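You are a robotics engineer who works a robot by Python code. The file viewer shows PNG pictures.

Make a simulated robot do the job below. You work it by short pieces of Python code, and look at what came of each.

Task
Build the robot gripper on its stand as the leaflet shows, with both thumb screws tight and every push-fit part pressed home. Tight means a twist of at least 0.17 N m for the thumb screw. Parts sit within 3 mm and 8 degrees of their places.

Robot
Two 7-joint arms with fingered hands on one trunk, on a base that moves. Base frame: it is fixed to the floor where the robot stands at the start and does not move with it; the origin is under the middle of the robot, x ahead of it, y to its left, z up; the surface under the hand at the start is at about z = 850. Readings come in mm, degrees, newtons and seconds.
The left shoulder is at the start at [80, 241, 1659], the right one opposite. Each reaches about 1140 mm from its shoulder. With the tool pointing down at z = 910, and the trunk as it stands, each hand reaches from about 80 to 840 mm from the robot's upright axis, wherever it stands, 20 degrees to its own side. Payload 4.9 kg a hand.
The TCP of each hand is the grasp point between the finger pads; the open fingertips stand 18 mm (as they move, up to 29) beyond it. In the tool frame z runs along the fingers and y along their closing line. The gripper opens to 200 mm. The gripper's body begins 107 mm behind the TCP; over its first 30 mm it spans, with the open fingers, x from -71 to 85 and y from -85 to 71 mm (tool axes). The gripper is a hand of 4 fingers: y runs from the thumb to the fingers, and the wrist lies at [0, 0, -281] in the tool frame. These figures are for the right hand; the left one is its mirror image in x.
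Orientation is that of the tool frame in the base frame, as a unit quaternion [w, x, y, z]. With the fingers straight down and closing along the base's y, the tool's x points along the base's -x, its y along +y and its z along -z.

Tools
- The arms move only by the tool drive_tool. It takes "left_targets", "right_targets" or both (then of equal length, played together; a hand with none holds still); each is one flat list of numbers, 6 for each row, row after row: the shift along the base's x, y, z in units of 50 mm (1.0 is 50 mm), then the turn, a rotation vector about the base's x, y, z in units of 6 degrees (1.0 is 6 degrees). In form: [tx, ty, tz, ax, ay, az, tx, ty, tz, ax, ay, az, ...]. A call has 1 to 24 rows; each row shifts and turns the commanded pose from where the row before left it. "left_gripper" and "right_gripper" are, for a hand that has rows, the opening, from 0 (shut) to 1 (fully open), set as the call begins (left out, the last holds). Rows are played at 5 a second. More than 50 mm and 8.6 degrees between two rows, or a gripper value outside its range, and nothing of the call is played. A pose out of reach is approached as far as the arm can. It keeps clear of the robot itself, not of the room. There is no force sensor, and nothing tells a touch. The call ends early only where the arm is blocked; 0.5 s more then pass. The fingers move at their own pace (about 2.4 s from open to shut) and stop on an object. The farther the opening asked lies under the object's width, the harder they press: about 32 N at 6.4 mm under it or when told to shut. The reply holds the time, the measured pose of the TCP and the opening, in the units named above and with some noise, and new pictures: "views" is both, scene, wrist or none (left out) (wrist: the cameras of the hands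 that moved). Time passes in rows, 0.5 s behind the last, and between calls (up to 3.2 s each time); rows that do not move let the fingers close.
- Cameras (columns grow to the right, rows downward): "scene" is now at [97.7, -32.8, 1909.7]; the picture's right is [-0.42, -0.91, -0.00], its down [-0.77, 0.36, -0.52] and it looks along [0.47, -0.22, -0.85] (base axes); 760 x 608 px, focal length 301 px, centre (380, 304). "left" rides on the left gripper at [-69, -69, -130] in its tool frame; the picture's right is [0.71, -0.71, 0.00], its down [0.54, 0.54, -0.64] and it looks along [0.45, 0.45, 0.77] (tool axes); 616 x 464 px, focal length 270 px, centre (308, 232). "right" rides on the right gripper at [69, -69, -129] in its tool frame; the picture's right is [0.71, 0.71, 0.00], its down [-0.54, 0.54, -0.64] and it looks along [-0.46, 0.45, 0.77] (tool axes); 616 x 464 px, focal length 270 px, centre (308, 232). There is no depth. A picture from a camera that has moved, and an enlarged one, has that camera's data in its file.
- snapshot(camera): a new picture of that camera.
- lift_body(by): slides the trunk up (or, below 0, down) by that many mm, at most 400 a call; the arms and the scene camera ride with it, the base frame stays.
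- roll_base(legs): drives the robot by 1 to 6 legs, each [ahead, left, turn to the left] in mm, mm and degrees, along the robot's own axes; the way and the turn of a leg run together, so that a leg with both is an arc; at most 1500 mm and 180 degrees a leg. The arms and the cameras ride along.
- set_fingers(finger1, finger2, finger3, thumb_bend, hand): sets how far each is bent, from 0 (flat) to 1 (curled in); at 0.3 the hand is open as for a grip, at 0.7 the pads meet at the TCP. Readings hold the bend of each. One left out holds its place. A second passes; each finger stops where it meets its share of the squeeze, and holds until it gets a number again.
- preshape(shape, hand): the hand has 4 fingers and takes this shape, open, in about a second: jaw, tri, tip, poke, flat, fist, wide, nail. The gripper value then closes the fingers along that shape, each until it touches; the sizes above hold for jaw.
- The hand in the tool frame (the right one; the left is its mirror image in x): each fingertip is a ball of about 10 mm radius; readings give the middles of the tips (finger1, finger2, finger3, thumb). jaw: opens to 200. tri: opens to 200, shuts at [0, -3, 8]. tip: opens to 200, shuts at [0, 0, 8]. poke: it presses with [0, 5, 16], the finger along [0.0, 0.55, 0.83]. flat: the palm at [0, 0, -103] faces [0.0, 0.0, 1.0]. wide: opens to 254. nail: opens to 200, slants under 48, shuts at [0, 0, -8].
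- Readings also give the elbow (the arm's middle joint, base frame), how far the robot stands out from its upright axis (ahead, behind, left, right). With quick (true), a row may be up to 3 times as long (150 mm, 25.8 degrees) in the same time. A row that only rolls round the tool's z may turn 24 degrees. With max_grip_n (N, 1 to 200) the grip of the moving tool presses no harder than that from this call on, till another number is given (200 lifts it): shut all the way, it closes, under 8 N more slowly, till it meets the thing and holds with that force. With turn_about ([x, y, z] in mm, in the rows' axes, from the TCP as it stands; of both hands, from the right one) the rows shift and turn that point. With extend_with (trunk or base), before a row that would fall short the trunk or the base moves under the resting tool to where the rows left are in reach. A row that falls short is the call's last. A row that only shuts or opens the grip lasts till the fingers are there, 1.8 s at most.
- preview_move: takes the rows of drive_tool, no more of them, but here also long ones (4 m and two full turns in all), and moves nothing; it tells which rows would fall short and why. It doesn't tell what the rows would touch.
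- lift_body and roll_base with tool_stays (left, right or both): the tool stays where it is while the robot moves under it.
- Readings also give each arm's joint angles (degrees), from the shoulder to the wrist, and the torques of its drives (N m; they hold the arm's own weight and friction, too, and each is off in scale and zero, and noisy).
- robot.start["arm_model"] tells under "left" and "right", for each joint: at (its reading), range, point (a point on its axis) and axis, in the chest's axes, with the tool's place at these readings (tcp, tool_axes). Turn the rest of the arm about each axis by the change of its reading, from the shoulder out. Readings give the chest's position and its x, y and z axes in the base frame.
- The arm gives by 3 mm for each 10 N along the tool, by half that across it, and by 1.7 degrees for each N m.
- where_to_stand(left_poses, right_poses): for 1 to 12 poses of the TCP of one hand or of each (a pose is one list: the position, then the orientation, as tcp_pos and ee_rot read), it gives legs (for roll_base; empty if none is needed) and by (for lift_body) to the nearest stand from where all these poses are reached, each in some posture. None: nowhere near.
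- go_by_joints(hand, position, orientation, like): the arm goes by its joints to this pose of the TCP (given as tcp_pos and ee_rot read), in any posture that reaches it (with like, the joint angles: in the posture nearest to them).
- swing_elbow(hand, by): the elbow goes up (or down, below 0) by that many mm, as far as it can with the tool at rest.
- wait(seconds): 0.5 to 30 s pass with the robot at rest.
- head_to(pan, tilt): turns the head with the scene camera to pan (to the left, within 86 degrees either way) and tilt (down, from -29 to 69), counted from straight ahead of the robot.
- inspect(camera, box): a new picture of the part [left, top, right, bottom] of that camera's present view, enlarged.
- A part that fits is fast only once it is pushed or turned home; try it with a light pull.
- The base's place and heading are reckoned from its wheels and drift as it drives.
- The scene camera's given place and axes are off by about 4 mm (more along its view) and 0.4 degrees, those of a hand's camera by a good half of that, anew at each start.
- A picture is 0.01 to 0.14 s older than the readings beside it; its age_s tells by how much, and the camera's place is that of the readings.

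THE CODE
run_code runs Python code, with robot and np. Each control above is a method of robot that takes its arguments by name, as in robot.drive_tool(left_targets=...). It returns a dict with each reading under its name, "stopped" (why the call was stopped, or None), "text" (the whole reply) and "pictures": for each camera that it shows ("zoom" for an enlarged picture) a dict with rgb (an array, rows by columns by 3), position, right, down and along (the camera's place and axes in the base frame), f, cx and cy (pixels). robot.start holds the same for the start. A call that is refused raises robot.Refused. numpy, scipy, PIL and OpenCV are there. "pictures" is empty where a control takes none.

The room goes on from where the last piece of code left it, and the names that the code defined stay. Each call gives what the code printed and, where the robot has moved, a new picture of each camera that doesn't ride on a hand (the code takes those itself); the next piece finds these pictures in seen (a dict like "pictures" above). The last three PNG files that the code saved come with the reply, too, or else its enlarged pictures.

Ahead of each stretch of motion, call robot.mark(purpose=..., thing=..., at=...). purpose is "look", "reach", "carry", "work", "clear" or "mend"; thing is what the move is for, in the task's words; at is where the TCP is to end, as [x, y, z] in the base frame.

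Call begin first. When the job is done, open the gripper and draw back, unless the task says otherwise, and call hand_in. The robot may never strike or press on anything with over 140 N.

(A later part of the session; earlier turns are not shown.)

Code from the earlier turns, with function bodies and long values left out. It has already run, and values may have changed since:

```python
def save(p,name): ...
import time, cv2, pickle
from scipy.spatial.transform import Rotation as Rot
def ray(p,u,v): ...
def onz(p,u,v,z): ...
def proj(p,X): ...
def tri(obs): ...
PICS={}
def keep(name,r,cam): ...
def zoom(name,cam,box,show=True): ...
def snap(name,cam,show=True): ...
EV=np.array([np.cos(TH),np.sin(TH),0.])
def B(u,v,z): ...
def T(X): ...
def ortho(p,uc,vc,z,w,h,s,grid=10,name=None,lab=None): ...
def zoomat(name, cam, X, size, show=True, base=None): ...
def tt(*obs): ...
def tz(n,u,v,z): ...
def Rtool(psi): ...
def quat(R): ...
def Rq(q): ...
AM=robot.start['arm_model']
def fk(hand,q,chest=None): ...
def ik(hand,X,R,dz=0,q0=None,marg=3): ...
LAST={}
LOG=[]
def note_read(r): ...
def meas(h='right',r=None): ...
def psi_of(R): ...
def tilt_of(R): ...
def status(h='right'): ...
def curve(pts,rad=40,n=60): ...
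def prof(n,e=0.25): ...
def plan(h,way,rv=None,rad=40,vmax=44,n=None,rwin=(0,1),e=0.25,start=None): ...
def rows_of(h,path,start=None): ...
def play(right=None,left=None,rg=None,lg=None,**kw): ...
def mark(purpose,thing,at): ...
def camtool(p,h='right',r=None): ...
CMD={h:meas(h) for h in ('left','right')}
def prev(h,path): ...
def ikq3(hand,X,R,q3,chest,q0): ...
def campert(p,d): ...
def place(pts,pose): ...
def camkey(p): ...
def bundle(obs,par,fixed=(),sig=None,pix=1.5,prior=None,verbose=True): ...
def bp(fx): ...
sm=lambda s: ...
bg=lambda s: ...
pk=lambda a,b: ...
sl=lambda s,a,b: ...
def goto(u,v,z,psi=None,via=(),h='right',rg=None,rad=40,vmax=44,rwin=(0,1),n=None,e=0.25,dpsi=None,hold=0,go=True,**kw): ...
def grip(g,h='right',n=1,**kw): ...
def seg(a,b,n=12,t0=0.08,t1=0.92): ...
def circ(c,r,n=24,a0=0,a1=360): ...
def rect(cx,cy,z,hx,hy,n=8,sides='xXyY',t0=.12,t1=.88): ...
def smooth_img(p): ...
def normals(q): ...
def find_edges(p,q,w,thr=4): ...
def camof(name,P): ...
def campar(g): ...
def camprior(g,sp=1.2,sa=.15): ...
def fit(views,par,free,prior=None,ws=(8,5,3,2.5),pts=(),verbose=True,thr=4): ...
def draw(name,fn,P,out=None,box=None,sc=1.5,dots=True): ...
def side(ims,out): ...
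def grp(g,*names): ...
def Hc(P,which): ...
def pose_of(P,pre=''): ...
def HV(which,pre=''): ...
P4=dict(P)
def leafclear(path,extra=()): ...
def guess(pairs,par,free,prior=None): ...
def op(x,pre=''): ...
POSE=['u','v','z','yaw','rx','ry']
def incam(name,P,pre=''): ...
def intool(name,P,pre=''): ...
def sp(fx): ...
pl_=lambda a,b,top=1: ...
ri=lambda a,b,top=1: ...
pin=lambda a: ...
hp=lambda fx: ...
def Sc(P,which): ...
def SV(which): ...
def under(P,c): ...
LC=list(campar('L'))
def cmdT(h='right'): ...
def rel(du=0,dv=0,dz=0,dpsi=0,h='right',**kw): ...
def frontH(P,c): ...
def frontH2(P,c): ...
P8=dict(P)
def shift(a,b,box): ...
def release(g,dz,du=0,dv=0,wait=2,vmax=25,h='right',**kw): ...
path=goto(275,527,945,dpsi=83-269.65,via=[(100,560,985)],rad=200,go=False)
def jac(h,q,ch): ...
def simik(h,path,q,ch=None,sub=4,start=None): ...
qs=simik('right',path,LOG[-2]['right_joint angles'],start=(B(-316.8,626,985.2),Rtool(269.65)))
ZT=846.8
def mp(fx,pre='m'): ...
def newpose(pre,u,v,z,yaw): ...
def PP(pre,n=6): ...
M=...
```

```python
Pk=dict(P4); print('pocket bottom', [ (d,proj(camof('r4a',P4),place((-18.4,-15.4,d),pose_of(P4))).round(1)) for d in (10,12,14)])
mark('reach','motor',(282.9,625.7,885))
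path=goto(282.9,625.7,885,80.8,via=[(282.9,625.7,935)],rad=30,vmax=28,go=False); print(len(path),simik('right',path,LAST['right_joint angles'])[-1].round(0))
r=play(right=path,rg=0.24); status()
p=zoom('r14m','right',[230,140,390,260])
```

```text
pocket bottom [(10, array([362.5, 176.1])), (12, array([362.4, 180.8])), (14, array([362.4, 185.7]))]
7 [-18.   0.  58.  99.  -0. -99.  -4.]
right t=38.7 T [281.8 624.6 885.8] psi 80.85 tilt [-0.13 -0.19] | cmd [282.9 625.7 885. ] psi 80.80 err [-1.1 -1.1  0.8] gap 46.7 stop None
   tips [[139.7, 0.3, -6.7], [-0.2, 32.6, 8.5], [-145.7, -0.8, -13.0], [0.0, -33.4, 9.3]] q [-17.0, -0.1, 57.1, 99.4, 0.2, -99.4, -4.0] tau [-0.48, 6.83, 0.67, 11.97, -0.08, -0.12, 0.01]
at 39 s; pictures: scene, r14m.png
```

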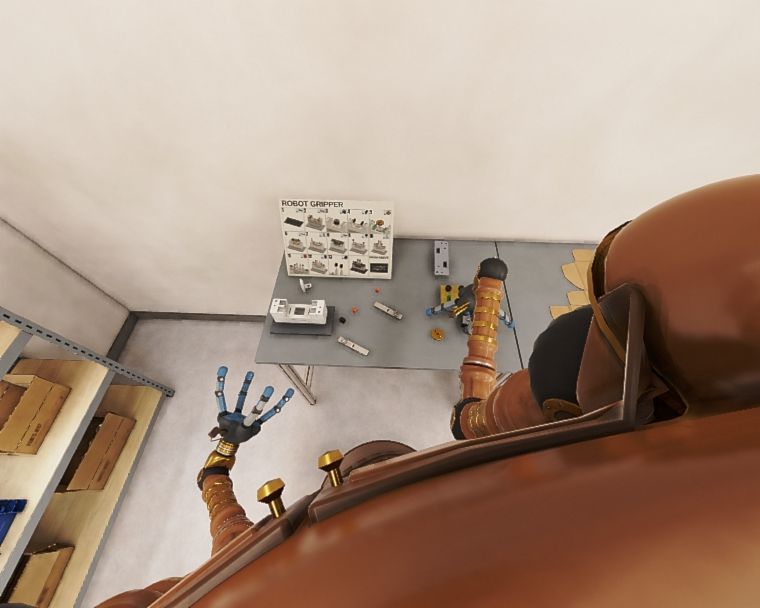

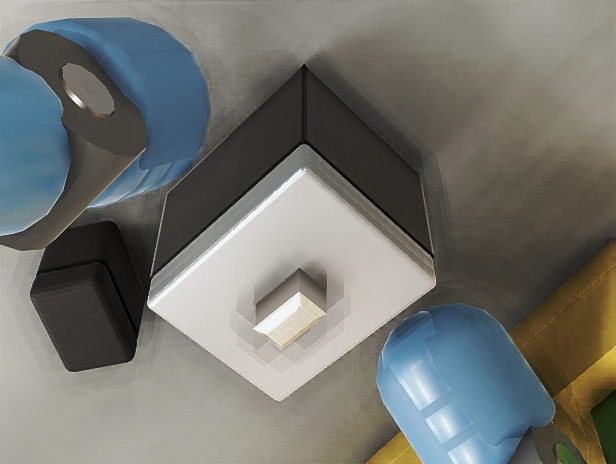

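```python
def MV(which):
    def fn(P,c):
        a,b,h=P['ma'],P['mb'],P['mh']
        d={'tX':[seg((a,-b,h-.4),(a,b,h-.4),12)],'tY':[seg((-a,b,h-.4),(a,b,h-.4),12)],'bx':[seg((-a,-b,0),(-a,b,0),10)],'by':[seg((-a,-b,0),(a,-b,0),10)],
           'v1':[seg((a-.2,-b+.2,0),(a-.2,-b+.2,h),10)],'v2':[seg((-a+.2,b-.2,0),(-a+.2,b-.2,h),10)],
           'cx':[seg((-a,-b,h-P['mc']),(-a,b,h-P['mc']),10)],'cy':[seg((-a,-b,h-P['mc']),(a,-b,h-P['mc']),10)],
           'v3':[seg((a-.2,-b+.2,0),(a-.2,-b+.2,h-6),10)],'v4':[seg((-a+.2,b-.2,0),(-a+.2,b-.2,h-6),10)]}
        return [place(cv,pose_of(P,'m')) for k in which.split() for cv in d[k]]
    return fn
M['mc']=4
M=guess([('r14m',304,64,mp(lambda P:(-P['ma'],-P['mb'],0))),('r14m',166,192,mp(lambda P:(P['ma'],-P['mb'],0))),('r14m',421,177,mp(lambda P:(-P['ma'],P['mb'],0))),('r14m',438,284,mp(lambda P:(-P['ma'],P['mb'],P['mh']))),('r14m',278,403,mp(lambda P:(P['ma'],P['mb'],P['mh']))),('r14m',146,305,mp(lambda P:(P['ma'],-P['mb'],P['mh']))),('r14m',304,143,mp(lambda P:(-P['ma'],-P['mb'],P['mh']-P['mc'])))],M,['mu','mv','myaw','mh','ma','mb','mc'])
M=fit([('r14m',MV('tX tY bx by v1 v2 cx cy'))],M,['mu','mv','myaw','mh','ma','mb','mc'],ws=(4,3,2))
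print(intool('r14m',M,'m'),LAST['right_bend'])
draw('r14m',MV('tX tY bx by v1 v2 cx cy'),M,'o',sc=1);
```

```text
guess {'mu': 283.17, 'mv': 624.91, 'myaw': -9.43, 'mh': 33.97, 'ma': 17.92, 'mb': 15.06, 'mc': 6.45} rms 0.85
mu=283.31(0.08), mv=625.02(0.06), myaw=-9.10(0.14), mh=34.08(0.17), ma=18.07(0.05), mb=15.06(0.05), mc=7.11(0.17)
    ['r14m 84/84 med 0.09']
(array([-3.53875976,  0.45442798, 39.37478826]), array([[-9.99742339e-01, -3.19553162e-05,  1.12735000e-03],
       [-3.63938979e-04,  9.99815920e-01, -4.09717000e-03],
       [-1.03359331e-03, -3.86756913e-03, -1.00007901e+00]])) [0.0, 0.61, 0.0, 0.61]
at 39 s; pictures: o.png
```

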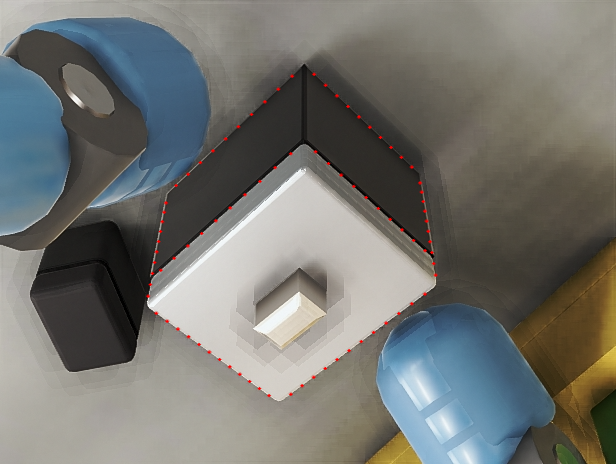

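```python
print(camtool(PICS['r14m']))
rel(2.4,-0.2,-1.6,n=1)
r=grip(0.0); status(); print(LAST['right_bend'])
p=zoom('r15m','right',[230,140,390,260])
```

```text
(array([  69.85,  -68.41, -127.73]), array([[ 0.7078, -0.5403, -0.4549],
       [ 0.7064,  0.5422,  0.4551],
       [ 0.0009, -0.6435,  0.7655]]))
right t=40.6 T [283.6 625.  883.5] psi 80.85 tilt [-0.07 -0.09] | cmd [285.3 625.5 883.4] psi 80.80 err [-1.7 -0.5  0.1] gap 24.8 stop None
   tips [[136.7, -0.6, -5.6], [0.0, 22.4, 8.4], [-140.9, -0.1, -9.1], [-0.1, -20.0, 7.9]] q [-16.8, -0.1, 57.3, 99.2, 0.2, -99.1, -4.4] tau [-0.08, 7.22, 0.8, 12.4, -0.06, -0.17, 0.02]
[0.07, 0.65, 0.0, 0.65]
at 41 s; pictures: scene, r15m.png
```

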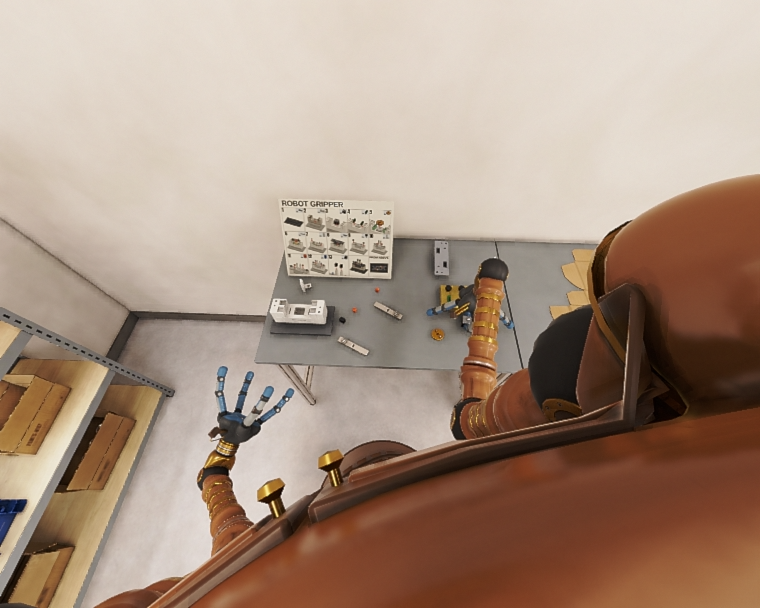

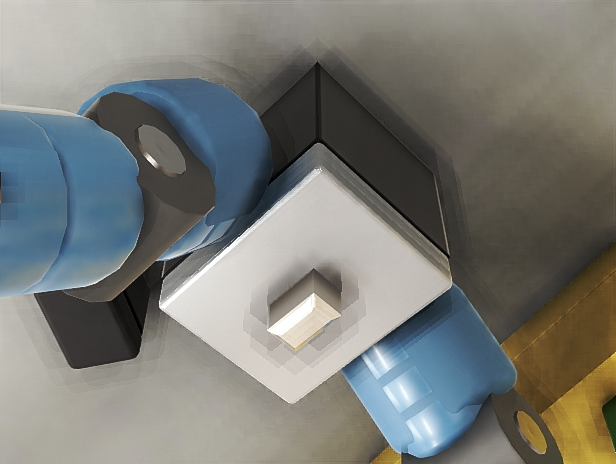

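```python
A0=dict(u=-317.0,v=625.6,z=878.9,yaw=-0.36,rx=0.,ry=0.)
def AT(x,y,z): return T(place((x,y,z),pose_of(A0)))
def check(path,h='right'):
    qs=simik(h,path,LAST[h+'_joint angles']); rg=np.array(AM[h]['range'])
    print('rows',len(path),'q end',qs[-1].round(0),'min margin',np.minimum(qs-rg[:,0],rg[:,1]-qs).min(0).round(0),'max step',np.abs(np.diff(qs,axis=0)).max().round(1) if len(qs)>1 else 0,'leaf',leafclear(path))
tgt=AT(0,0,35.8+5+37.6)
path=goto(*tgt,89.64,via=[(285,625.5,985),(tgt[0],tgt[1],1015)],rad=[60,40],go=False); check(path)
for P_,R_ in path: print(T(P_).round(0),end=' ')
```

```text
rows 21 q end [-41.  31.  32.  70. -16. -98.  38.] min margin [ 66.  66.  89.  34. 147.   0. 134.] max step 5.5 leaf 177.3
[285. 626. 893.] [285. 626. 910.] [284. 626. 935.] [270. 626. 964.] [235. 626. 984.] [193. 626. 990.] [151. 626. 992.] [108. 626. 994.] [ 66. 626. 996.] [ 24. 626. 998.] [ -19.  626. 1000.] [ -61.  626. 1002.] [-103.  626. 1004.] [-146.  626. 1006.] [-188.  626. 1009.] [-230.  626. 1011.] [-271.  626. 1013.] [-302.  626. 1005.] [-314.  626.  983.] [-317.  626.  966.] [-317.  626.  957.]
at 41 s; pictures: none, as the robot has not moved
```

```python
path=goto(*tgt,89.64,via=[(285,625.5,935),(60,626,955),(-190,626,1008),(tgt[0],tgt[1],1008)],rad=[35,100,60,35],go=False); check(path)
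for P_,R_ in path: print(T(P_).round(0),end=' ')
mark('carry','motor',tuple(AT(0,0,12+37.6)))
r=play(right=path); print(); status(); print(LAST['right_bend'])
p=snap('r16','right'); p=zoom('r16m','right',[215,110,405,253]); p=zoom('l16','left',[262,105,362,180])
```

```text
rows 20 q end [-40.  31.  31.  70. -16. -98.  38.] min margin [ 67.  65.  90.  39. 148.   4. 134.] max step 5.5 leaf 177.3
[285. 626. 893.] [284. 626. 910.] [268. 626. 930.] [235. 626. 939.] [194. 626. 943.] [152. 626. 947.] [110. 626. 952.] [ 68. 626. 957.] [ 26. 626. 964.] [-15. 626. 971.] [-57. 626. 980.] [-98. 626. 988.] [-139.  626.  997.] [-181.  626. 1004.] [-223.  626. 1007.] [-264.  626. 1008.] [-298.  626. 1004.] [-314.  626.  984.] [-317.  626.  967.] [-317.  626.  957.] 
right t=45.7 T [-317.5  626.3  957.7] psi 89.52 tilt [-0.02 -0.26] | cmd [-317.   625.6  957.3] psi 89.64 err [-0.5  0.7  0.4] gap 24.9 stop None
   tips [[115.5, 0.4, 6.1], [0.0, 22.4, 8.4], [-116.1, 0.1, 6.4], [0.6, -20.1, 7.3]] q [-40.7, 31.1, 32.1, 71.1, -16.0, -97.9, 37.7] tau [0.02, 27.83, -3.43, 12.14, -0.03, -0.21, -0.05]
[0.26, 0.65, 0.26, 0.65]
at 46 s; pictures: scene, r16.png, r16m.png, l16.png
```

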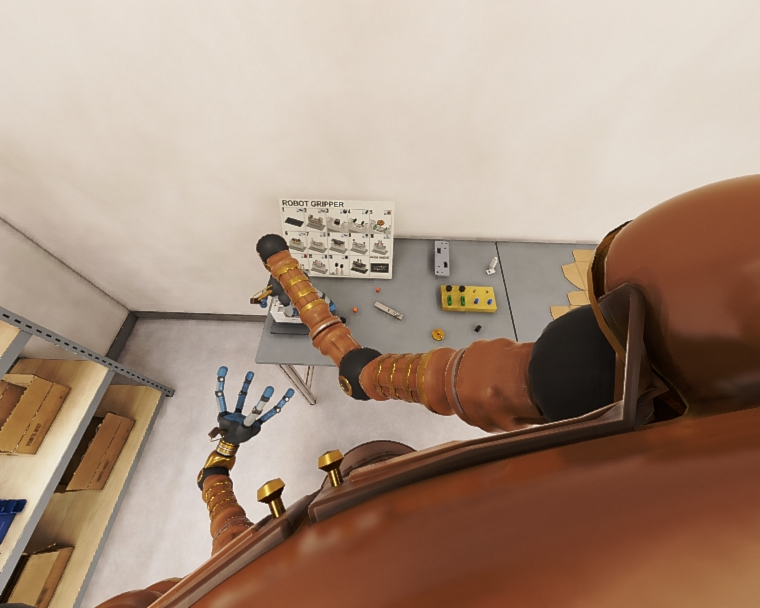

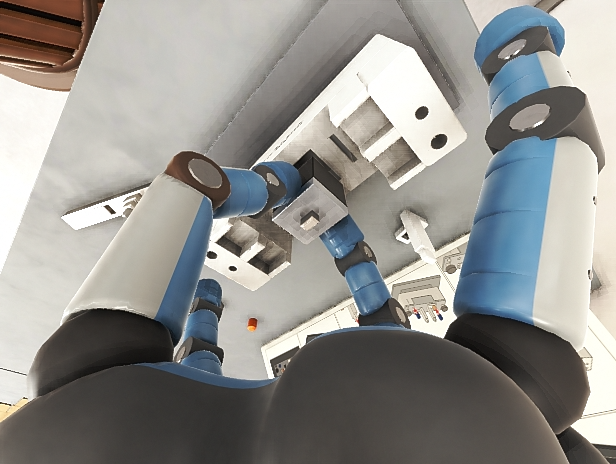

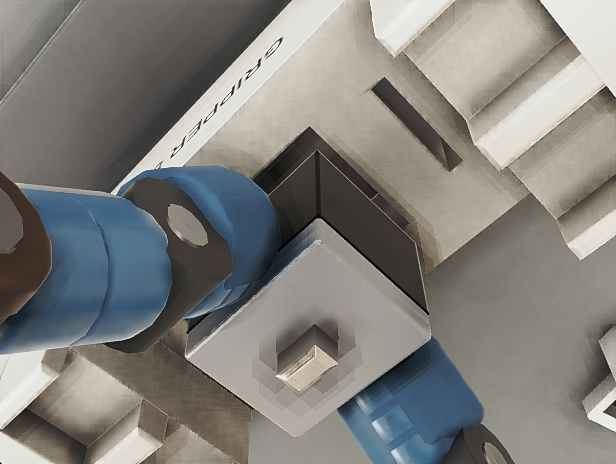

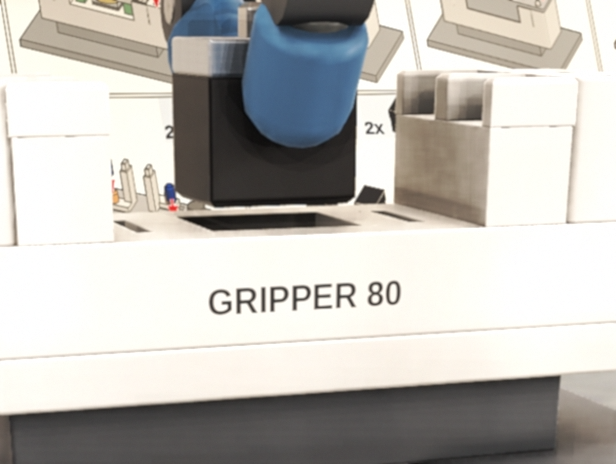

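```python
def HL(P,c):  # housing edges for the left camera
    F,H=P['F'],P['H']
    cv=[seg((-68,-28,0),(66,-28,0),24)]+rect(0,0,F,P['px'],P['py'],8,'yx')+[seg((-68,-28,12),(66,-28,12),16)]
    return [place(x,pose_of(P)) for x in cv]
p=zoom('r16h','right',[330,20,490,200],show=False); p=zoom('r16g','right',[190,200,310,300],show=False); p=zoom('l16s','left',[225,110,395,238],show=False)
grp('L','l16','l16s')
P=dict(P8,**A0); P.update(Su=A0['u'],Sv=A0['v'],Sz=A0['z']-.5,Syaw=-.4); P.update(M); P.update(newpose('m',-317,625.6,920,-.4))
hv=[('r16h',HV('smm bgm endm')),('r16g',HV('smp bgp')),('r16m',HV('slm'))]
P=fit(hv,P,POSE[:4],ws=(10,6,3,2))
print({k:round(P[k]-A0[k],2) for k in POSE[:4]})
side([draw(n,f,P,sc=1) for n,f in hv[:2]],'o')
```

```text
u=-319.03(0.03), v=624.49(0.04), z=880.25(0.05), yaw=-0.48(0.02)
    ['r16h 52/52 med 0.25', 'r16g 40/40 med 0.23', 'r16m 22/22 med 0.26']
{'u': -2.03, 'v': -1.11, 'z': 1.35, 'yaw': -0.12}
at 46 s; pictures: o.png
```

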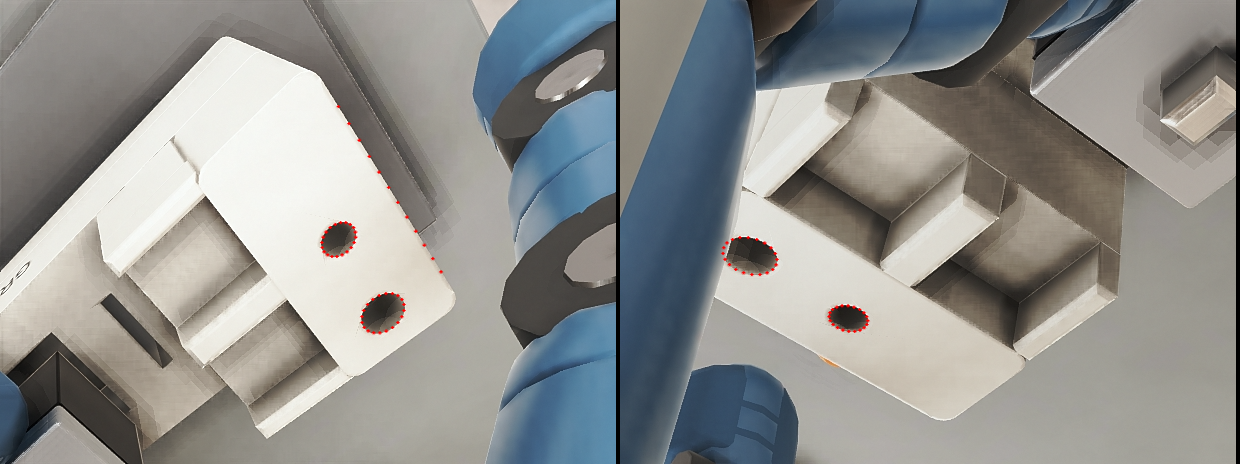

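```python
RC=list(campar('R')); grp('R','r16','r16m','r16h','r16g')
P.update(A0); P.update(campar('R'))
P.update(R_x=float(B(2.03,1.11,-1.35)[0]),R_y=float(B(2.03,1.11,-1.35)[1]),R_z=-1.35)
P=fit(hv,P,RC,camprior('R',3,.15),ws=(6,3,2))
def HLall(P,c):
    F,H=P['F'],P['H']
    cv=[seg((-68,-28,0),(66,-28,0),24)]+rect(0,0,F,P['px'],P['py'],8,'yxY')+[seg((-68,-28,P['s1']),(66,-28,P['s1']),16),seg((-68,-28,F),(-46,-28,F),6),seg((46,-28,F),(68,-28,F),6)]+rect(34,0,F,1.7,12.3,5,'xX')+rect(-34,0,F,1.7,12.3,5,'xX')[:0]
    return [place(x,pose_of(P)) for x in cv]
P['s1']=12
P=guess([('l16',183,217,op((-18.4,15.4,35.8))),('l16',211,230,op((-18.4,-15.4,35.8))),('l16',360,225,op((18.4,-15.4,35.8))),('l16',318,213,op((18.4,15.4,35.8))),('l16',114,241,op((-45,-28,35.8))),('l16',484,226,op((45,-28,35.8)))],P,LC,{k:(P8[k],1.5 if k[-1] in 'xyz' else .15) for k in LC})
P=fit([('l16',HLall),('l16s',SV('vFR pF pL pvFR pvBL'))],P,LC+['s1','Sz'],{k:(P8[k],1.5 if k[-1] in 'xyz' else .2) for k in LC},ws=(5,3,2))
P=guess([('r16m',317,150,mp((-18,-15,0))),('r16m',414,241,mp((-18,15,0))),('r16m',431,338,mp((-18,15,34))),('r16m',297,437,mp((18,15,34))),('r16m',185,357,mp((18,-15,34))),('l16',213,204,mp((-18,-15,0))),('l16',355,200,mp((18,-15,0))),('l16',171,38,mp((-18,15,34)))],P,PP('m'))
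def ML(P,c): return [place(x,pose_of(P,'m')) for x in (seg((-18,-15,0),(18,-15,0),12),seg((-17.8,14.8,0),(-17.8,14.8,26),10),seg((17.8,-14.8,0),(17.8,-14.8,16),8),seg((-18,-15,0),(-18,15,0),6))]
mv=[('r16m',MV('tX tY v2 cx')),('l16',ML)]
P=fit(mv,P,PP('m'),ws=(4,3,2))
print('motor rel',[round(P['m'+k]-P[k],2) for k in POSE],'in tool',intool('r16m',dict(P),'m')[0])
side([draw('r16m',mv[0][1],P,sc=1),draw('l16',lambda P,c:ML(P,c)+HLall(P,c),P,sc=1)],'o'); P16=dict(P)
c=camof('l16',P); o,d=ray(c,296,148); t=((P['mv']-21)-o@EV)/(d@EV); print('fingertip bottom',T(o+t*d),'cmd',cmdT())
```

```text
R_x=0.27(0.37), R_y=-2.13(0.26), R_z=-1.56(0.24), R_a=-0.09(0.10), R_b=0.08(0.11), R_c=0.05(0.06)
    ['r16h 52/52 med 0.25', 'r16g 40/40 med 0.22', 'r16m 22/22 med 0.26']
guess {'L_x': -1.28, 'L_y': -1.7, 'L_z': -1.65, 'L_a': -0.03, 'L_b': 0.42, 'L_c': 0.14} rms 2.47
L_x=2.39(0.64), L_y=-1.07(0.64), L_z=-1.67(0.70), L_a=-0.07(0.06), L_b=0.45(0.09), L_c=-0.26(0.11), s1=12.02(0.07), Sz=877.84(0.12)
    ['l16 85/86 med 0.41', 'l16s 48/54 med 0.21']
guess {'mu': -317.2, 'mv': 627.86, 'mz': 920.54, 'myaw': 0.38, 'mrx': -0.38, 'mry': 0.7} rms 1.43
mu=-316.93(0.10), mv=629.35(0.18), mz=920.36(0.13), myaw=0.79(0.30), mrx=2.57(0.51), mry=0.47(0.23)
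    ['r16m 44/44 med 0.42', 'l16 34/36 med 0.60']
motor rel [0.07, 3.75, 41.46, 1.15, 2.57, 0.47] in tool [-2.68278418  3.81169454 38.85071714]
fingertip bottom [-316.46717898  608.35390741  932.76339476] cmd [-317.   625.6  957.3]
at 46 s; pictures: o.png
```

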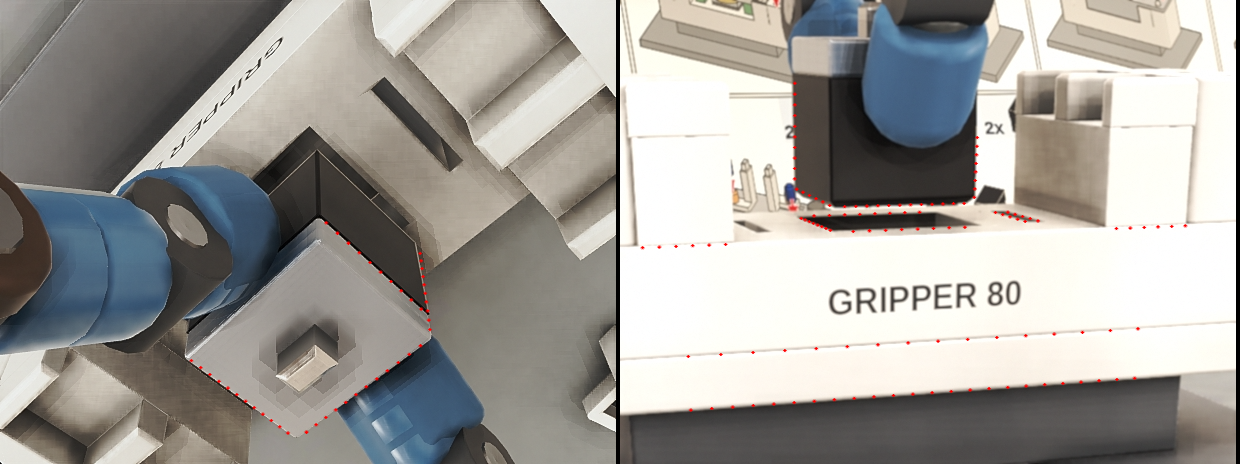

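```python
def ML(P,c): return [place(x,pose_of(P,'m')) for x in (seg((-17.8,14.8,3),(-17.8,14.8,26),12),seg((17.8,-14.8,3),(17.8,-14.8,14),8),seg((-18,-15,27),(-18,15,27),8),seg((-18,-15,27),(-11,-15,27),4,.2,.9))]
P=dict(P16); P.update(mrx=0,mv=627.5)
mv=[('r16m',MV('tX tY v2 cx')),('l16',ML)]
pts=[('r16m',318.5,215.5,mp((-17.8,-14.8,27)),1.),('r16m',317,165,mp((-17.8,-14.8,5.5)),3.)]
P=fit(mv,P,PP('m'),{'mrx':(0,.4)},ws=(4,3,2),pts=pts[:1])
print('motor rel',[round(P['m'+k]-P[k],2) for k in POSE],'in tool',intool('r16m',dict(P),'m')[0])
Q=fit(mv[:1],P,PP('m'),{'mrx':(0,.4),'mry':(0,.5)},ws=(3,2),pts=pts[:1])
print('right only',[round(Q['m'+k]-Q[k],2) for k in POSE])
def pkm(P,c): return HV('pk')(P,c)+MV('bx by v2 tX tY')(P,c)
side([draw('r16m',pkm,P,sc=2,box=(230,100,460,330)),draw('l16',lambda P,c:ML(P,c)+HLall(P,c),P,sc=2,box=(140,20,400,250))],'o')
```

```text
mu=-316.89(0.10), mv=628.06(0.13), mz=920.67(0.12), myaw=0.04(0.23), mrx=-0.01(0.29), mry=0.18(0.24)
    ['r16m 44/44 med 0.23', 'l16 32/32 med 1.69']
motor rel [0.11, 2.46, 41.77, 0.4, -0.01, 0.18] in tool [-2.72304255  2.51596792 38.55001132]
mu=-316.81(0.23), mv=627.97(0.29), mz=920.77(0.31), myaw=-0.06(0.23), mrx=-0.05(0.33), mry=-0.01(0.25)
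    ['r16m 44/44 med 0.01']
right only [0.19, 2.37, 41.87, 0.3, -0.05, -0.01]
at 46 s; pictures: o.png
```

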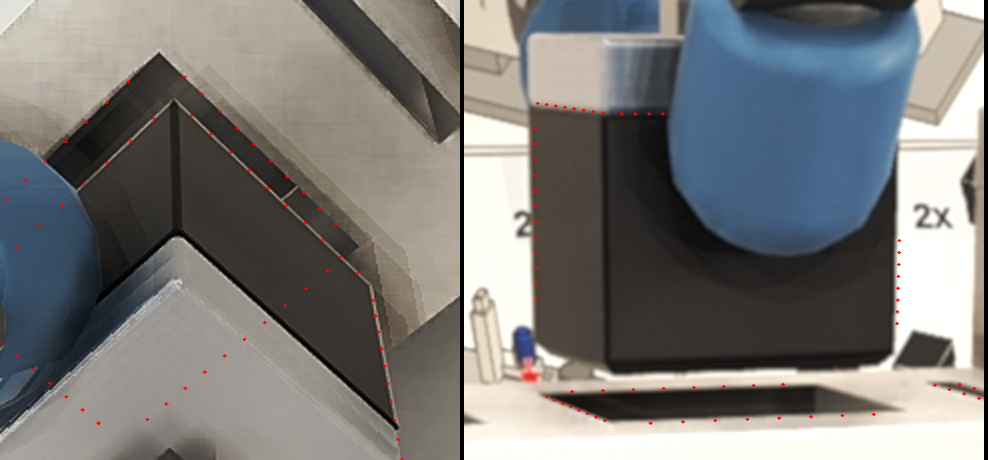

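```python
def line(steps,h='right'):
    p,R=CMD[h]; out=[]
    for s in steps:
        s=list(s)+[0]*(4-len(s)); p=p+B(*s[:3]); R=Rot.from_euler('z',s[3],degrees=True).as_matrix()@R; out.append((p,R))
    return out
r=play(right=line([(-.15,-2.4,-1,-.35),(0,0,-1.5),(0,0,-2.5),(0,0,-3),(0,0,-4),(0,0,-3.5),(0,0,-1.7)])); status(); print(LAST['right_bend'])
p=zoom('r17m','right',[215,110,405,253]); p=zoom('l17','left',[262,105,362,180])
```

```text
right t=47.4 T [-317.6  622.1  941.5] psi 89.01 tilt [ 0.17 -0.38] | cmd [-317.2  623.2  940.1] psi 89.29 err [-0.5 -1.1  1.4] gap 25.0 stop None
   tips [[115.5, 0.4, 6.1], [-0.7, 22.0, 6.5], [-115.1, 0.4, 6.1], [0.9, -19.8, 7.5]] q [-40.6, 30.8, 32.1, 69.1, -15.8, -95.8, 38.6] tau [0.17, 28.23, -3.53, 12.36, -0.18, -0.16, 0.03]
[0.26, 0.65, 0.27, 0.65]
at 47 s; pictures: scene, r17m.png, l17.png
```

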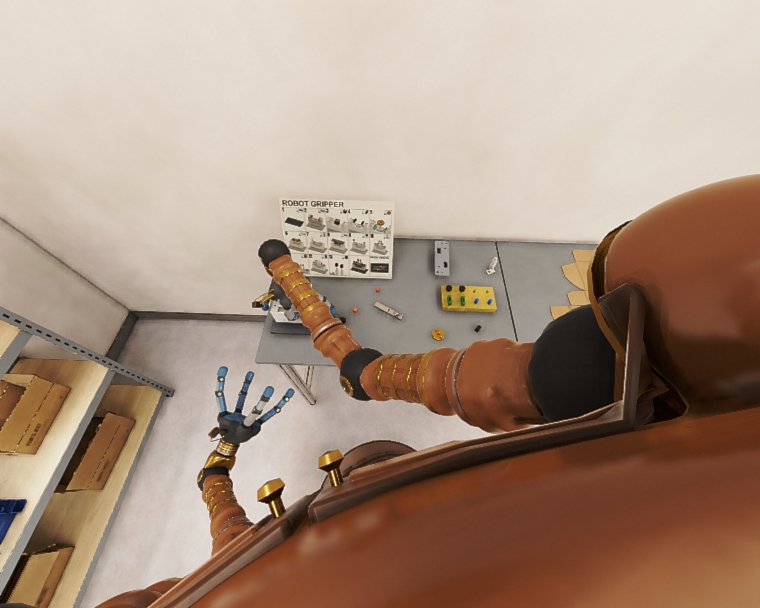

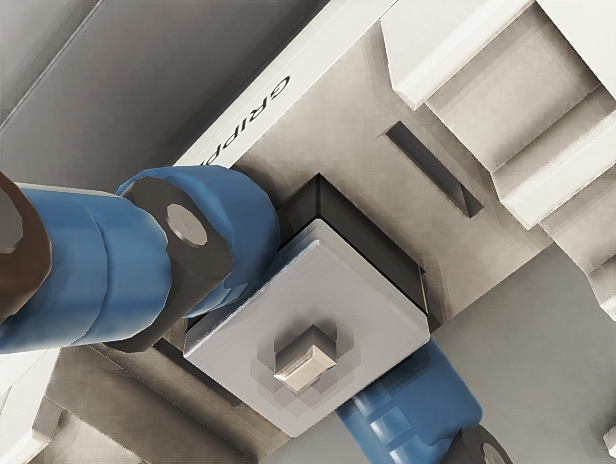

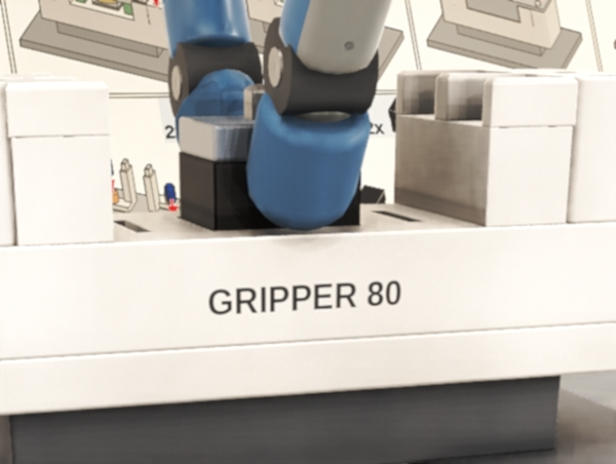

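```python
mark('clear','motor',(-317.2,623.2,975))
release(0.2,35,wait=3,vmax=15); status(); print(LAST['right_bend'])
p=zoom('r18m','right',[215,90,405,233]); p=zoom('l18','left',[262,105,362,180])
```

```text
right t=49.8 T [-317.9  622.5  976.2] psi 89.10 tilt [ 0.04 -0.16] | cmd [-317.2  623.2  975.1] psi 89.29 err [-0.7 -0.7  1.1] gap 40.6 stop None
   tips [[144.0, 0.0, -13.0], [0.7, 29.6, 7.5], [-146.1, 0.2, -13.4], [0.0, -29.9, 7.6]] q [-41.1, 31.0, 31.6, 73.7, -15.8, -100.4, 38.2] tau [0.6, 27.23, -3.56, 11.11, -0.21, -0.26, -0.06]
[0.0, 0.62, 0.0, 0.62]
at 50 s; pictures: scene, r18m.png, l18.png
```

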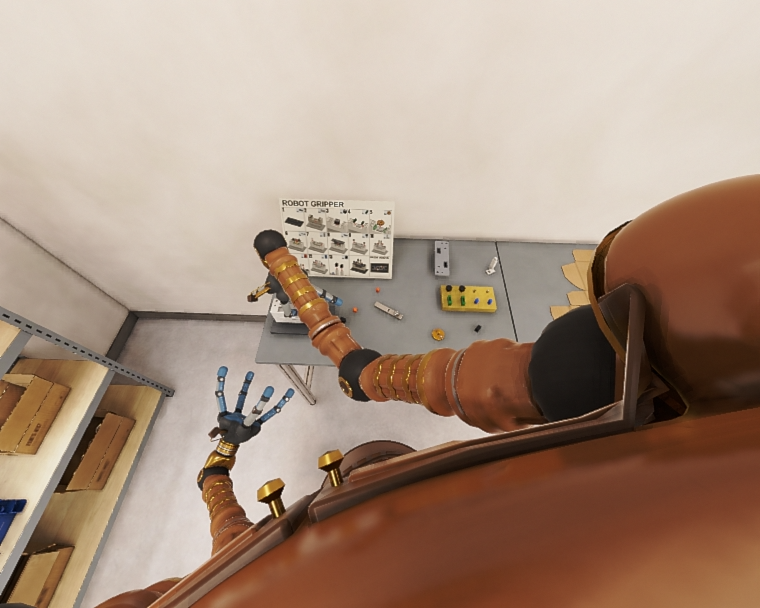

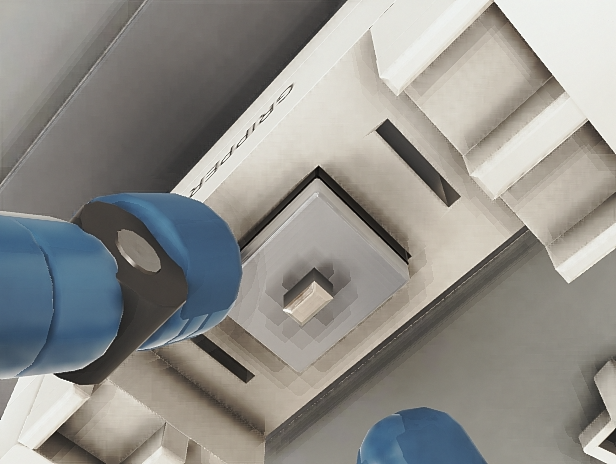

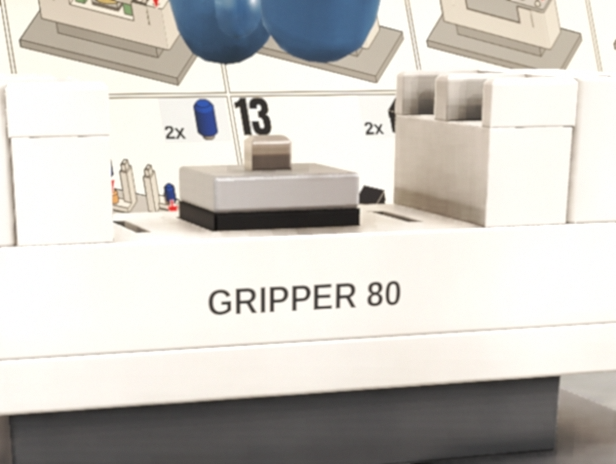

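```python
def setR(P):
    P.update(campar('R')); d=B(*ROFF); P.update(R_x=float(d[0]),R_y=float(d[1]),R_z=float(d[2]))
ROFF=(2.0,1.1,-1.4)
p=zoom('r18h','right',[310,10,470,180],show=False); p=zoom('r18g','right',[190,170,310,270],show=False)
grp('R','r18m','r18h','r18g'); grp('L','l18')
P=dict(P16); setR(P)
hv=[('r18h',HV('smm bgm endm')),('r18g',HV('smp bgp')),('r18m',HV('slm'))]
P=fit(hv,P,RC,camprior('R',3,.15),ws=(10,6,3,2))
P=fit([('l18',lambda P,c:HLall(P,c)[:1]+HLall(P,c)[4:])],P,LC[:3],{k:(P16[k],1) for k in LC},ws=(5,3,2))
P.update(newpose('m',-317,625.6,878.9+13,-.36))
def ML2(P,c): return [place(x,pose_of(P,'m')) for x in (seg((-18,-15,27),(-18,15,27),8),seg((-18,-15,27),(18,-15,27),12))]
P=fit([('r18m',MV('tY cx')),('l18',ML2)],P,PP('m',4),ws=(6,3,2))
print('motor rel',[round(P['m'+k]-P[k],2) for k in POSE]); P18=dict(P)
P.update(sa=5,sb=3,sh=7)
Q=guess([('l18',244,168,mp(lambda P:(-P['sa'],P['sb'],34))),('l18',291,169,mp(lambda P:(P['sa'],-P['sb'],34))),('l18',268,135,mp(lambda P:(0,0,34+P['sh']))),('r18m',314,267,mp(lambda P:(-P['sa'],-P['sb'],34))),('r18m',332,284,mp(lambda P:(-P['sa'],P['sb'],34))),('r18m',283,295,mp(lambda P:(P['sa'],-P['sb'],34)))],P,['sa','sb','sh'])
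# pocket depth from the earlier close view
Pq=dict(P4); Pq['d']=12
guess([('r4a',361,178,lambda P:place((-18.4,-15.4,P['d']),pose_of(P)))],Pq,['d']); print(P4['F'],P4['H'])
side([draw('r18m',lambda P,c:MV('tY cx tX')(P,c)+HV('pk slm slp')(P,c),P,sc=2,box=(200,130,470,400)),draw('l18',lambda P,c:ML2(P,c)+HLall(P,c),P,sc=2,box=(140,100,420,260))],'o')
```

```text
R_x=-0.05(0.41), R_y=-1.09(0.31), R_z=-0.75(0.26), R_a=-0.04(0.10), R_b=0.09(0.11), R_c=0.14(0.05)
    ['r18h 52/52 med 0.24', 'r18g 40/40 med 0.23', 'r18m 22/22 med 0.26']
L_x=3.18(0.43), L_y=-2.09(0.77), L_z=-1.93(0.15)
    ['l18 61/62 med 0.21']
mu=-316.51(0.08), mv=625.45(0.10), mz=892.01(0.09), myaw=-0.31(0.39)
    ['r18m 21/22 med 0.16', 'l18 20/20 med 1.24']
motor rel [0.49, -0.15, 13.11, 0.05, 0.0, 0.0]
guess {'sa': 4.93, 'sb': 2.94, 'sh': 8.25} rms 1.75
guess {'d': 10.82} rms 1.05
35.786555553938314 68.43644682441447
at 50 s; pictures: o.png
```

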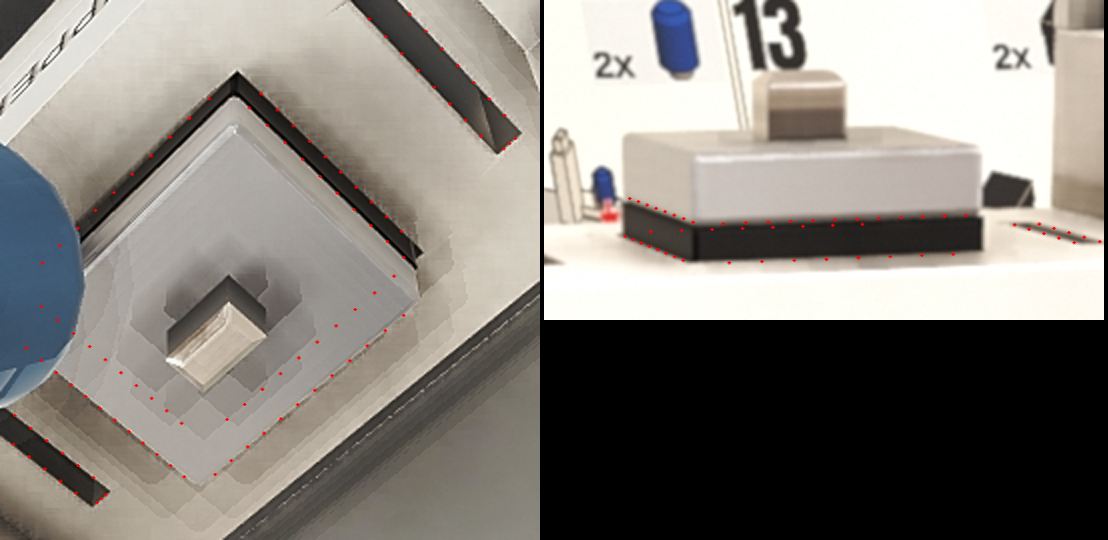

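```python
def incam(name,P,pre=''):
    p=camof(name,P); Rc=np.stack([p['right'],p['down'],p['along']],1); ps=pose_of(P,pre)
    o=place((0,0,0),ps); Ro=(place(np.eye(3),ps)-o).T
    return Rc.T@(o-p['position']),Rc.T@Ro
mark('work','motor',(-316.3,624.5,956))
r=play(right=line([(.5,.7,-2),(.4,.6,-3),(0,0,-3),(0,0,-3),(0,0,-3),(0,0,-3),(0,0,-3),(0,0,-3),(0,0,-2),(0,0,-2)]),rg=0.0); status(); print(LAST['right_bend'])
p=zoom('l19','left',[262,105,362,180])
print('motor',shift('l18','l19',(170,195,240,226)),'housing',shift('l18','l19',(190,270,420,330)))
```

```text
right t=52.3 T [-317.1  625.4  953.3] psi 89.01 tilt [ 0.04 -0.16] | cmd [-316.3  624.5  948.1] psi 89.29 err [-0.8  0.9  5.2] gap 0.1 stop None
   tips [[129.4, 0.3, -1.1], [0.0, 4.3, 5.6], [-128.8, -0.6, 0.0], [0.1, -6.6, 7.0]] q [-40.3, 31.0, 31.6, 70.5, -15.7, -97.3, 38.5] tau [-0.61, 21.07, -2.36, 6.89, 0.38, -0.21, -0.08]
[0.16, 0.72, 0.17, 0.7]
motor [-1.8   1.11  1.  ] housing [-2.03  0.86  1.  ]
at 52 s; pictures: scene, l19.png
```

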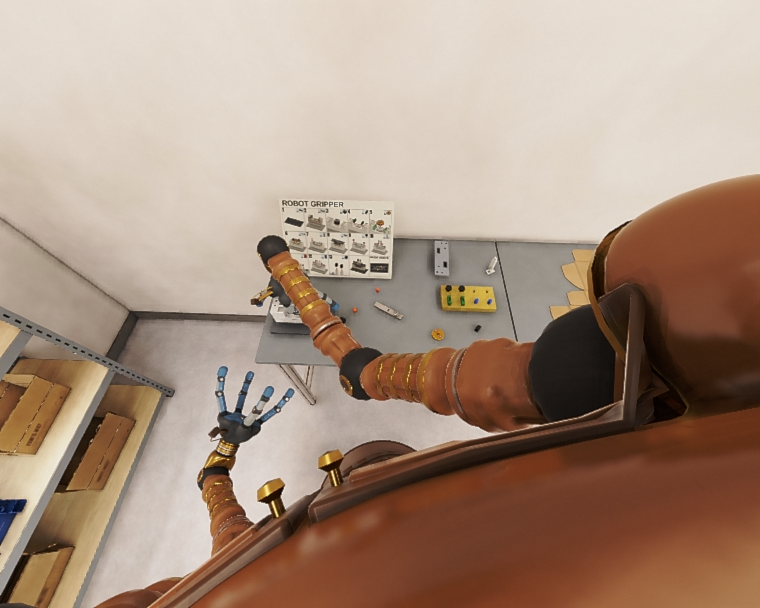

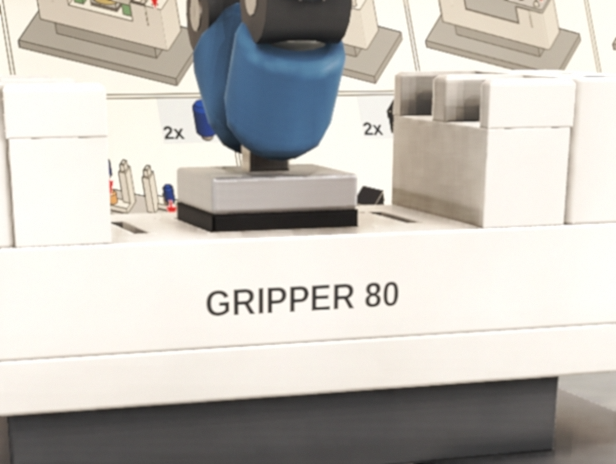

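```python
r=play(right=line([(0,0,-2.5),(0,0,-2.5)])); status(); print(LAST['right_bend'])
p=zoom('l20','left',[262,105,362,180])
print('motor',shift('l18','l20',(170,195,240,226)),'housing',shift('l18','l20',(190,270,420,330)))
```

```text
right t=53.2 T [-318.1  625.4  953.8] psi 89.01 tilt [0. 0.] | cmd [-316.3  624.5  943.1] psi 89.29 err [-1.8  0.9 10.7] gap 0.1 stop None
   tips [[117.7, 0.1, 5.3], [0.4, 2.6, 5.9], [-117.6, -0.4, 6.1], [0.1, -6.6, 7.0]] q [-40.1, 31.2, 31.5, 70.0, -15.7, -96.9, 38.4] tau [-0.5, 16.6, -1.39, 2.77, 0.44, 0.55, -0.05]
[0.25, 0.72, 0.25, 0.7]
motor [-3.28  2.46  0.99] housing [-3.5  2.   1. ]
at 53 s; pictures: scene, l20.png
```

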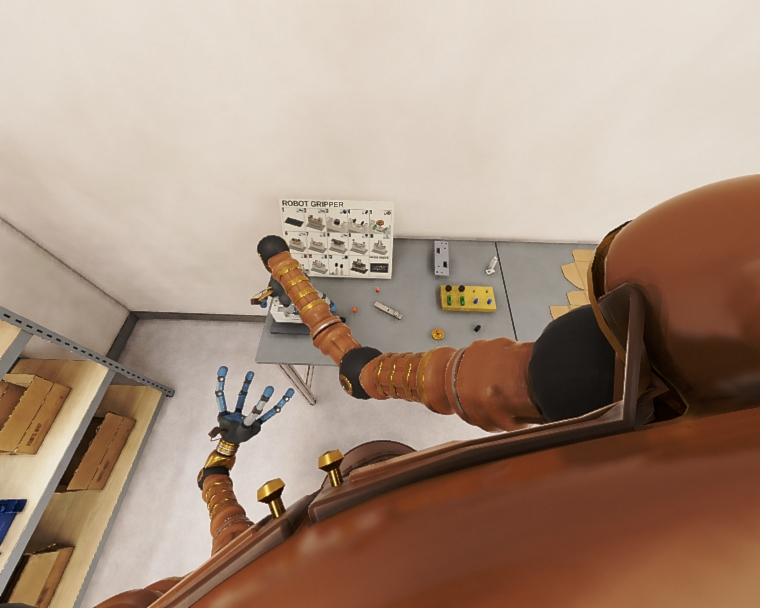

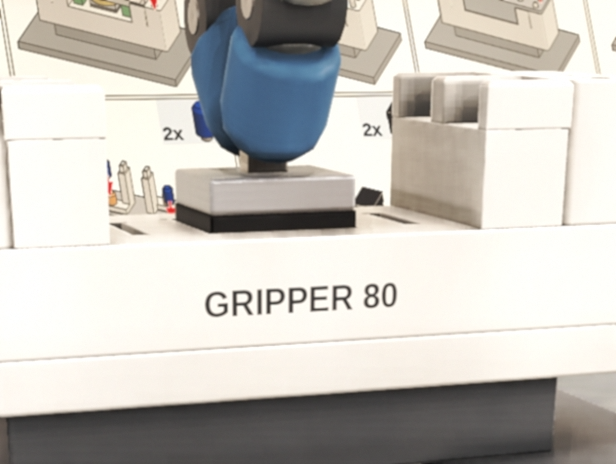

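```python
mark('clear','motor',(-316.3,624.5,985))
goto(-316.3,624.5,985,vmax=20,rg=0.05); status()
side([PICS['r2_tray']['rgb'],PICS['r0a']['rgb']],'a')
side([PICS['r1_tray']['rgb'],cv2.resize(PICS['r13']['rgb'][180:330,360:500],None,fx=3,fy=3,interpolation=cv2.INTER_CUBIC)],'b')
p=zoom('s21','scene',[436,280,476,312])
```

```text
right t=54.3 T [-315.1  624.1  987.2] psi 89.10 tilt [ 0.13 -0.22] | cmd [-316.3  624.5  985. ] psi 89.29 err [ 1.2 -0.4  2.2] gap 10.5 stop None
   tips [[145.9, 0.2, -12.6], [-0.4, 15.1, 7.7], [-145.7, -0.1, -12.7], [-0.3, -15.1, 8.6]] q [-40.6, 31.2, 31.0, 74.8, -15.7, -101.7, 38.1] tau [0.45, 27.35, -3.44, 11.13, -0.21, -0.26, 0.0]
at 54 s; pictures: scene, a.png, b.png, s21.png
```

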